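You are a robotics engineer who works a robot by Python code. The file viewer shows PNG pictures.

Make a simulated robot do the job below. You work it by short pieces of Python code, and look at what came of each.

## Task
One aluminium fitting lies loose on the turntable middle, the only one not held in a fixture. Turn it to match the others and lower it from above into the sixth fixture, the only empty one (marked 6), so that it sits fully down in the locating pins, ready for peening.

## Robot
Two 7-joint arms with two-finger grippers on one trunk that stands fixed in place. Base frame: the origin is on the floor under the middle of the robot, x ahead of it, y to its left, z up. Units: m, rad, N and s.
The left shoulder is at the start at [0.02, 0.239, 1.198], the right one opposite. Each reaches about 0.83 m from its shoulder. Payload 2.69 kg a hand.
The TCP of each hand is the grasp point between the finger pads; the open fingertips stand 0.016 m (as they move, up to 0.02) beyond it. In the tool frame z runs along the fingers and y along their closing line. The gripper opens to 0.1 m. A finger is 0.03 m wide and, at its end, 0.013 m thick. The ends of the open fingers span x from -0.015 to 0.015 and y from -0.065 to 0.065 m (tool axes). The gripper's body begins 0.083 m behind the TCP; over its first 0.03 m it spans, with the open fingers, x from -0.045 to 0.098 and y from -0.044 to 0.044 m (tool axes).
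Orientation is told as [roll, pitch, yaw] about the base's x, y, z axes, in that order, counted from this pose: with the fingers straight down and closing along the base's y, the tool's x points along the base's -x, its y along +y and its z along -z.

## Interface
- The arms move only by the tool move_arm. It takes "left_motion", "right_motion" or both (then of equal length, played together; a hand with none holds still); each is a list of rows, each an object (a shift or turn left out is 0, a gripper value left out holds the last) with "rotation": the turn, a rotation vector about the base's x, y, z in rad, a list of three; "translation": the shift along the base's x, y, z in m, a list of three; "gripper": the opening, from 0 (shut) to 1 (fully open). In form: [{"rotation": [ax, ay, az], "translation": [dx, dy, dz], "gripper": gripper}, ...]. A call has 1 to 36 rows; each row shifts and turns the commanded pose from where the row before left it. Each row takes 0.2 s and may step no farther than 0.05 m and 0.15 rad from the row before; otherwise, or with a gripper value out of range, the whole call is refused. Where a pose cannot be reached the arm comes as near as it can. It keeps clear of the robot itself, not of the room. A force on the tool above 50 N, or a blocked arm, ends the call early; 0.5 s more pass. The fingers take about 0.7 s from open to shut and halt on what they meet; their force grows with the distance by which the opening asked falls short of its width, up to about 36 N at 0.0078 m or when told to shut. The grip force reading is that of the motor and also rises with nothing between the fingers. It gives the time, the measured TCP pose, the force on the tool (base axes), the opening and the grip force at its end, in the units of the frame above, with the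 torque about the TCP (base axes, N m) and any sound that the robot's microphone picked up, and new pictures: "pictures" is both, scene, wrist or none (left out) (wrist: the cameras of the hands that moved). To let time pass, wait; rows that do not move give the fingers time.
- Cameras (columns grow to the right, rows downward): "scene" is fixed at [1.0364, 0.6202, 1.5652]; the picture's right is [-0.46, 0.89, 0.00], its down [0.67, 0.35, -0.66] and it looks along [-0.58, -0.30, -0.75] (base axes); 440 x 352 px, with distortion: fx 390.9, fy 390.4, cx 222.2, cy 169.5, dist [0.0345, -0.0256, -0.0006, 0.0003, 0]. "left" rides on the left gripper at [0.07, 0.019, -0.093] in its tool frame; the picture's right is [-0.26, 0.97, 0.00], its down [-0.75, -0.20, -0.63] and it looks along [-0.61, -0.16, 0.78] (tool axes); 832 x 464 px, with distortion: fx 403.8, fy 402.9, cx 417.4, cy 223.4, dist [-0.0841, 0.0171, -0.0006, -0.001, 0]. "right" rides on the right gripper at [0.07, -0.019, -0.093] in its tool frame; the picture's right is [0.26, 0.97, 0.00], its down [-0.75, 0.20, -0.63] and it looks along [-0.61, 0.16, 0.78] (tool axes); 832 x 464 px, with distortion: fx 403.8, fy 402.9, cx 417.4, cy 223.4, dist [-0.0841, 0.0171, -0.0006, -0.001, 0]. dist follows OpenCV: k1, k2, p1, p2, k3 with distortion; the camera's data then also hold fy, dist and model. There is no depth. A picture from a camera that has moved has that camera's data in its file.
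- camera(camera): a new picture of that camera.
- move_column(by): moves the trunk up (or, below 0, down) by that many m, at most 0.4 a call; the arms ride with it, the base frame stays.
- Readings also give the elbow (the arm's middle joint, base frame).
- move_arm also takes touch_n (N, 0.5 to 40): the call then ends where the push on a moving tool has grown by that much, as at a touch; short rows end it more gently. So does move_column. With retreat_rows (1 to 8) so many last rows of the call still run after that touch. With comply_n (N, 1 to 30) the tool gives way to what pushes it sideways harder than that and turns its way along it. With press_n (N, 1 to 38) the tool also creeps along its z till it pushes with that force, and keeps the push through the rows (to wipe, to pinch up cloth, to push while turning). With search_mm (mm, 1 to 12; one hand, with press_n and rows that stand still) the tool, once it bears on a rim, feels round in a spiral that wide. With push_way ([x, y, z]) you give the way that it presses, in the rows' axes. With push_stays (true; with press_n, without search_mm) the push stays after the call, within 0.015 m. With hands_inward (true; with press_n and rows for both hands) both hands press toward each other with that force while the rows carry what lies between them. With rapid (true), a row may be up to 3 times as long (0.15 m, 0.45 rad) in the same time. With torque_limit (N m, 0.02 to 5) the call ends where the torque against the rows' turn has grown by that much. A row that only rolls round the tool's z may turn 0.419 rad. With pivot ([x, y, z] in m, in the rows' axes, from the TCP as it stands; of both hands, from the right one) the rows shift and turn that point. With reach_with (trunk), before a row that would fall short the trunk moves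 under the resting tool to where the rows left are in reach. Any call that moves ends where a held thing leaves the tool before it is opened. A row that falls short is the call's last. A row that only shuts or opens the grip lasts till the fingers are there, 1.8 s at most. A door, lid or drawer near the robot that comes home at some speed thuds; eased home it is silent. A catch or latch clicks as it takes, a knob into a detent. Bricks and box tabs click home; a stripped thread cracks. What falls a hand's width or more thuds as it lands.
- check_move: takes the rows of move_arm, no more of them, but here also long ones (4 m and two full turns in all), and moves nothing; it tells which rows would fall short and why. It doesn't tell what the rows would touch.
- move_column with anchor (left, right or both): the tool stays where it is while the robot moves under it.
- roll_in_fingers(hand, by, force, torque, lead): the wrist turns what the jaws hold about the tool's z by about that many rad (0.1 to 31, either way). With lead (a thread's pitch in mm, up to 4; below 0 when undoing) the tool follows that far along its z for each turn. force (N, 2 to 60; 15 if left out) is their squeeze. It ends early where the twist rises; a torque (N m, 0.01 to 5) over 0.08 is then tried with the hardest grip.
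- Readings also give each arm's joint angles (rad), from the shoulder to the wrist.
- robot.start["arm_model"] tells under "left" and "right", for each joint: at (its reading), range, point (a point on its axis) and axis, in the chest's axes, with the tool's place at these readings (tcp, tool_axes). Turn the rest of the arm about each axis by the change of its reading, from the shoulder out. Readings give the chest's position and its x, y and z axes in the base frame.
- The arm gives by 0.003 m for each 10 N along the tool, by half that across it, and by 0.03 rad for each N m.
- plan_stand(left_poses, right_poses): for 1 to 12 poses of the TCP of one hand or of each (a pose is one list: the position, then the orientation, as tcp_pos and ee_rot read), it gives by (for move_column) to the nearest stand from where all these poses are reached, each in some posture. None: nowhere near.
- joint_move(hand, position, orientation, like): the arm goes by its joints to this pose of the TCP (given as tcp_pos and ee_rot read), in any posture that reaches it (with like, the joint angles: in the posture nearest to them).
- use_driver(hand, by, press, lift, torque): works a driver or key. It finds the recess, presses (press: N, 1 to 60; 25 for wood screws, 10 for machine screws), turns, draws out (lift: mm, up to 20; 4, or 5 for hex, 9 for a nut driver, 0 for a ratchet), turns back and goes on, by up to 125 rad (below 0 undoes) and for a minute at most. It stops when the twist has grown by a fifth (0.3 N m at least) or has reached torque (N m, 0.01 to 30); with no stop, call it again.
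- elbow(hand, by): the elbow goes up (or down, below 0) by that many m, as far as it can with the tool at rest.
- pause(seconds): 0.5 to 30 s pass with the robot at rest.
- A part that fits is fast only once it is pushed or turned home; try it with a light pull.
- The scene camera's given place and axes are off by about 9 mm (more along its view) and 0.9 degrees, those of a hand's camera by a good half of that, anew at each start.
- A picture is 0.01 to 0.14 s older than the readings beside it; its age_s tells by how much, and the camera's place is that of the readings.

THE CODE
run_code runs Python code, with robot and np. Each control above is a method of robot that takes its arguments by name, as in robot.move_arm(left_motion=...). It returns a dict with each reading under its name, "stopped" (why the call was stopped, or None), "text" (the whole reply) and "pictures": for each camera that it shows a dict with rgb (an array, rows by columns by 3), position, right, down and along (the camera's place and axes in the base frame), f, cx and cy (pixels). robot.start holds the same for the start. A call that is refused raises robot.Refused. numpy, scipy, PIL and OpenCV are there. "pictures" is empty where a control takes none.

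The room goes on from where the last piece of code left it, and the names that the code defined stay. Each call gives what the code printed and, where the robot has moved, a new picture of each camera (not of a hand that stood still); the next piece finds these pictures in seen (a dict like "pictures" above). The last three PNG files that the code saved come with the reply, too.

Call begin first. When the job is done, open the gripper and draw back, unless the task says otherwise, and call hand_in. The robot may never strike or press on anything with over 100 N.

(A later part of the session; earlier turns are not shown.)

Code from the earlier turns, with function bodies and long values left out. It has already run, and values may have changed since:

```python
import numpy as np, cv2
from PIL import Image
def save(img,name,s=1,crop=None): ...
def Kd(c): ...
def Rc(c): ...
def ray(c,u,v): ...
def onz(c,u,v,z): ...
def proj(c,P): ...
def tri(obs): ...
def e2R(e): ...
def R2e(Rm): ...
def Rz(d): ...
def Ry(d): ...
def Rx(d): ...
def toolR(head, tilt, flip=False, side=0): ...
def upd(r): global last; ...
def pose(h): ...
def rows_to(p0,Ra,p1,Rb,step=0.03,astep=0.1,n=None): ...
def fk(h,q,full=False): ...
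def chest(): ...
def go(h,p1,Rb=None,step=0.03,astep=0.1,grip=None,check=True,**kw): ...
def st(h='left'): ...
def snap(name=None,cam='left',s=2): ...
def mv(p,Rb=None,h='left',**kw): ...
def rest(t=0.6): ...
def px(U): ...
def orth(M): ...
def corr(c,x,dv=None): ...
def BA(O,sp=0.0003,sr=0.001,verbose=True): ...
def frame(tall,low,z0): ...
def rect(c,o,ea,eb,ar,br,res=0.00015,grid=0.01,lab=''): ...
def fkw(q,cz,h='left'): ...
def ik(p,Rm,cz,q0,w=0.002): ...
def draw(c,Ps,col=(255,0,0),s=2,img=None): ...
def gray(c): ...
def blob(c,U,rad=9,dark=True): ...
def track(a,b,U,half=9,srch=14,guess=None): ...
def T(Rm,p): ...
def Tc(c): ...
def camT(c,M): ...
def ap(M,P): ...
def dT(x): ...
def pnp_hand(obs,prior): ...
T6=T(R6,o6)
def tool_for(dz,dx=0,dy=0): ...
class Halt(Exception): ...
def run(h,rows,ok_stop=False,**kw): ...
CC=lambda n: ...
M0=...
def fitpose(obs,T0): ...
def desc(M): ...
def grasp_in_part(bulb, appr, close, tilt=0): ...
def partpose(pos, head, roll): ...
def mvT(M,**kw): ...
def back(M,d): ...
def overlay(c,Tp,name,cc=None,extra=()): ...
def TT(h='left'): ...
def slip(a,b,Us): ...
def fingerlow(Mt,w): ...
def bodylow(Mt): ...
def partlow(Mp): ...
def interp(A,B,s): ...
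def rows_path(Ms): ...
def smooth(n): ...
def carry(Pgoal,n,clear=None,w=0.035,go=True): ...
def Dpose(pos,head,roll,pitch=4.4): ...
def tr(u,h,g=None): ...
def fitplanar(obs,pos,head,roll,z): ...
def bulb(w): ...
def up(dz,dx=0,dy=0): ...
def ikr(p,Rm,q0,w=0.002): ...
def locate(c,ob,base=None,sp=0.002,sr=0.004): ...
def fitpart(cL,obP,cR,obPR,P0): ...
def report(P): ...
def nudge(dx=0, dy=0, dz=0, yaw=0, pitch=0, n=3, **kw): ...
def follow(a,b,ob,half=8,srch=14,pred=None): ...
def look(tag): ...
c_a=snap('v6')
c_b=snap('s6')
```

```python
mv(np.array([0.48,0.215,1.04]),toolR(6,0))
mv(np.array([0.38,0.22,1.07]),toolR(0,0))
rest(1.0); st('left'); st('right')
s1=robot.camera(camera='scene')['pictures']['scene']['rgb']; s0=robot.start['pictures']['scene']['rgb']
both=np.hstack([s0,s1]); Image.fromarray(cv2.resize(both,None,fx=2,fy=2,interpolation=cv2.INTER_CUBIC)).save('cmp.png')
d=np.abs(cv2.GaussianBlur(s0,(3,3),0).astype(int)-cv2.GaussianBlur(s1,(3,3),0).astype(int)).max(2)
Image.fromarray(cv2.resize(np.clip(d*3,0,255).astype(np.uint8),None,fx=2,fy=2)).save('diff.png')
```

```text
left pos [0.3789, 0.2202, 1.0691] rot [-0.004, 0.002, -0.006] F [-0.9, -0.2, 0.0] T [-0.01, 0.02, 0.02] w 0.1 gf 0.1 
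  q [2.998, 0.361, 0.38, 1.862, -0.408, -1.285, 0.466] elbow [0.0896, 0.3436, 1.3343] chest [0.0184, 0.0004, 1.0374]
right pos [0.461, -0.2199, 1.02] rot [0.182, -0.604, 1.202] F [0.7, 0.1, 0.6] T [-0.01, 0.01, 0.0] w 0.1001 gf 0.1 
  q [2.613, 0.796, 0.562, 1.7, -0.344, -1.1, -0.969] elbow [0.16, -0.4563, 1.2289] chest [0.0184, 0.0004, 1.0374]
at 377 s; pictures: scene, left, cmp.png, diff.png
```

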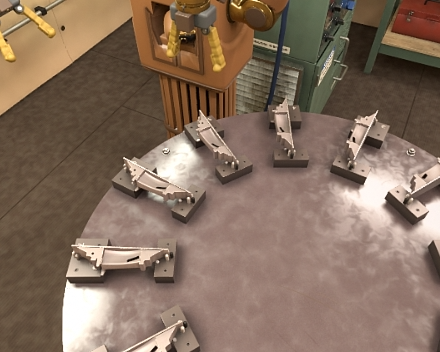

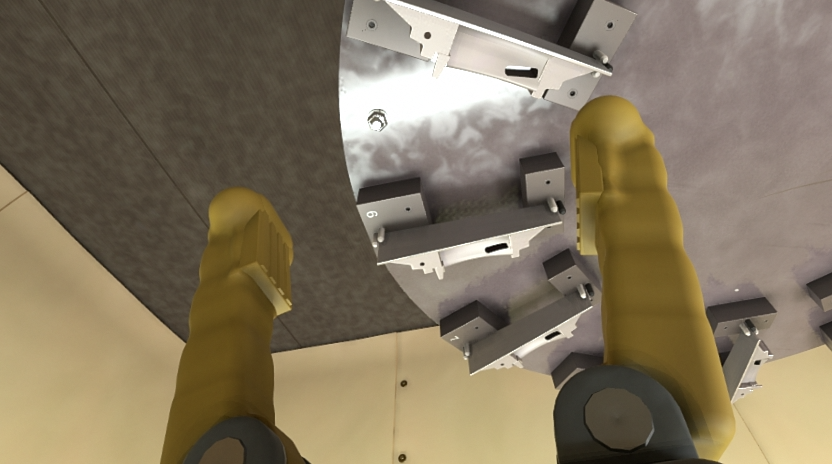

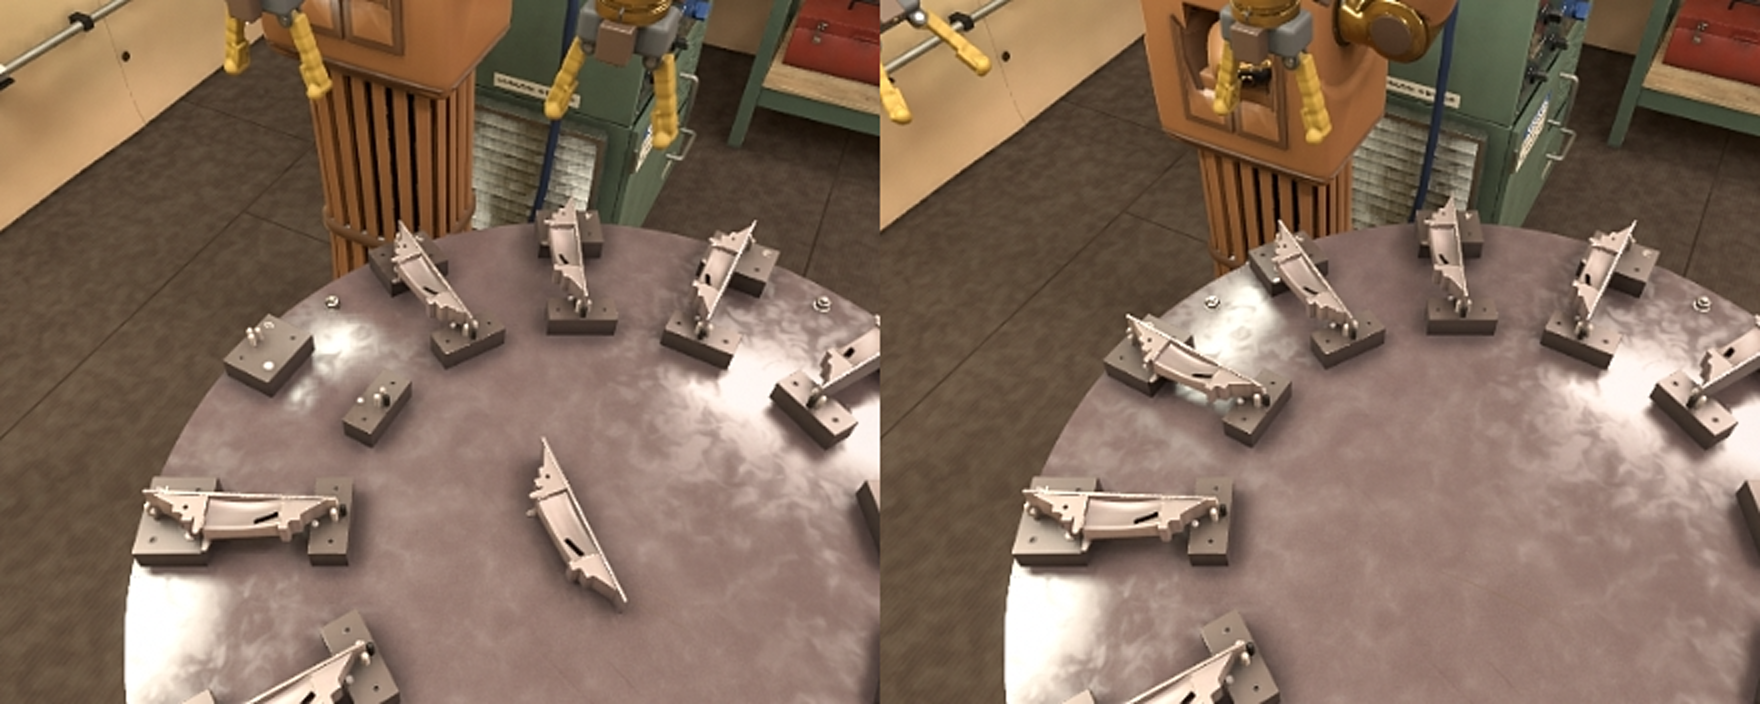

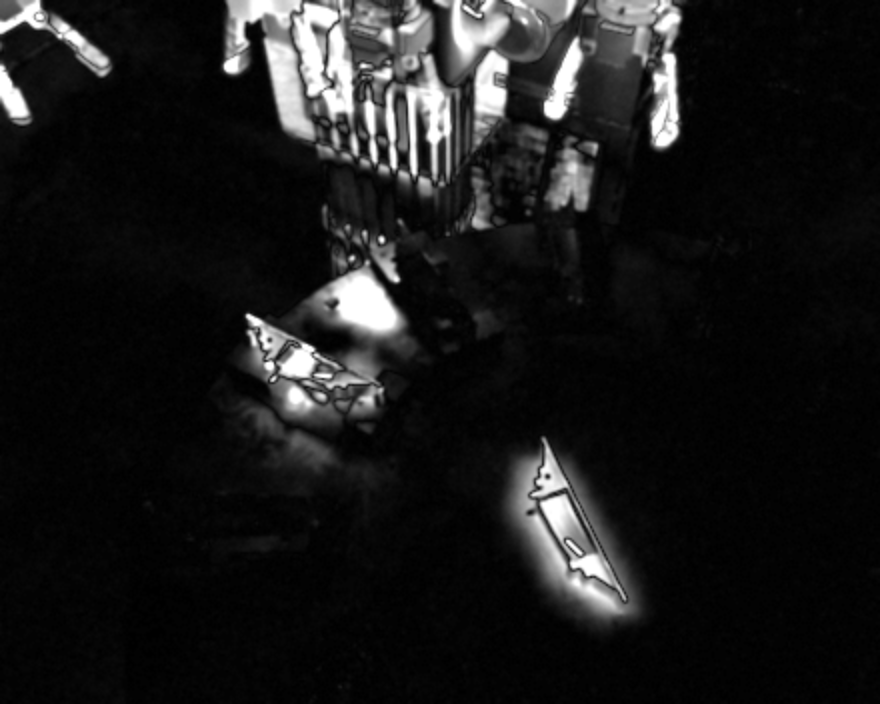

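Request:
hand_in()

```text
Handed in.
```

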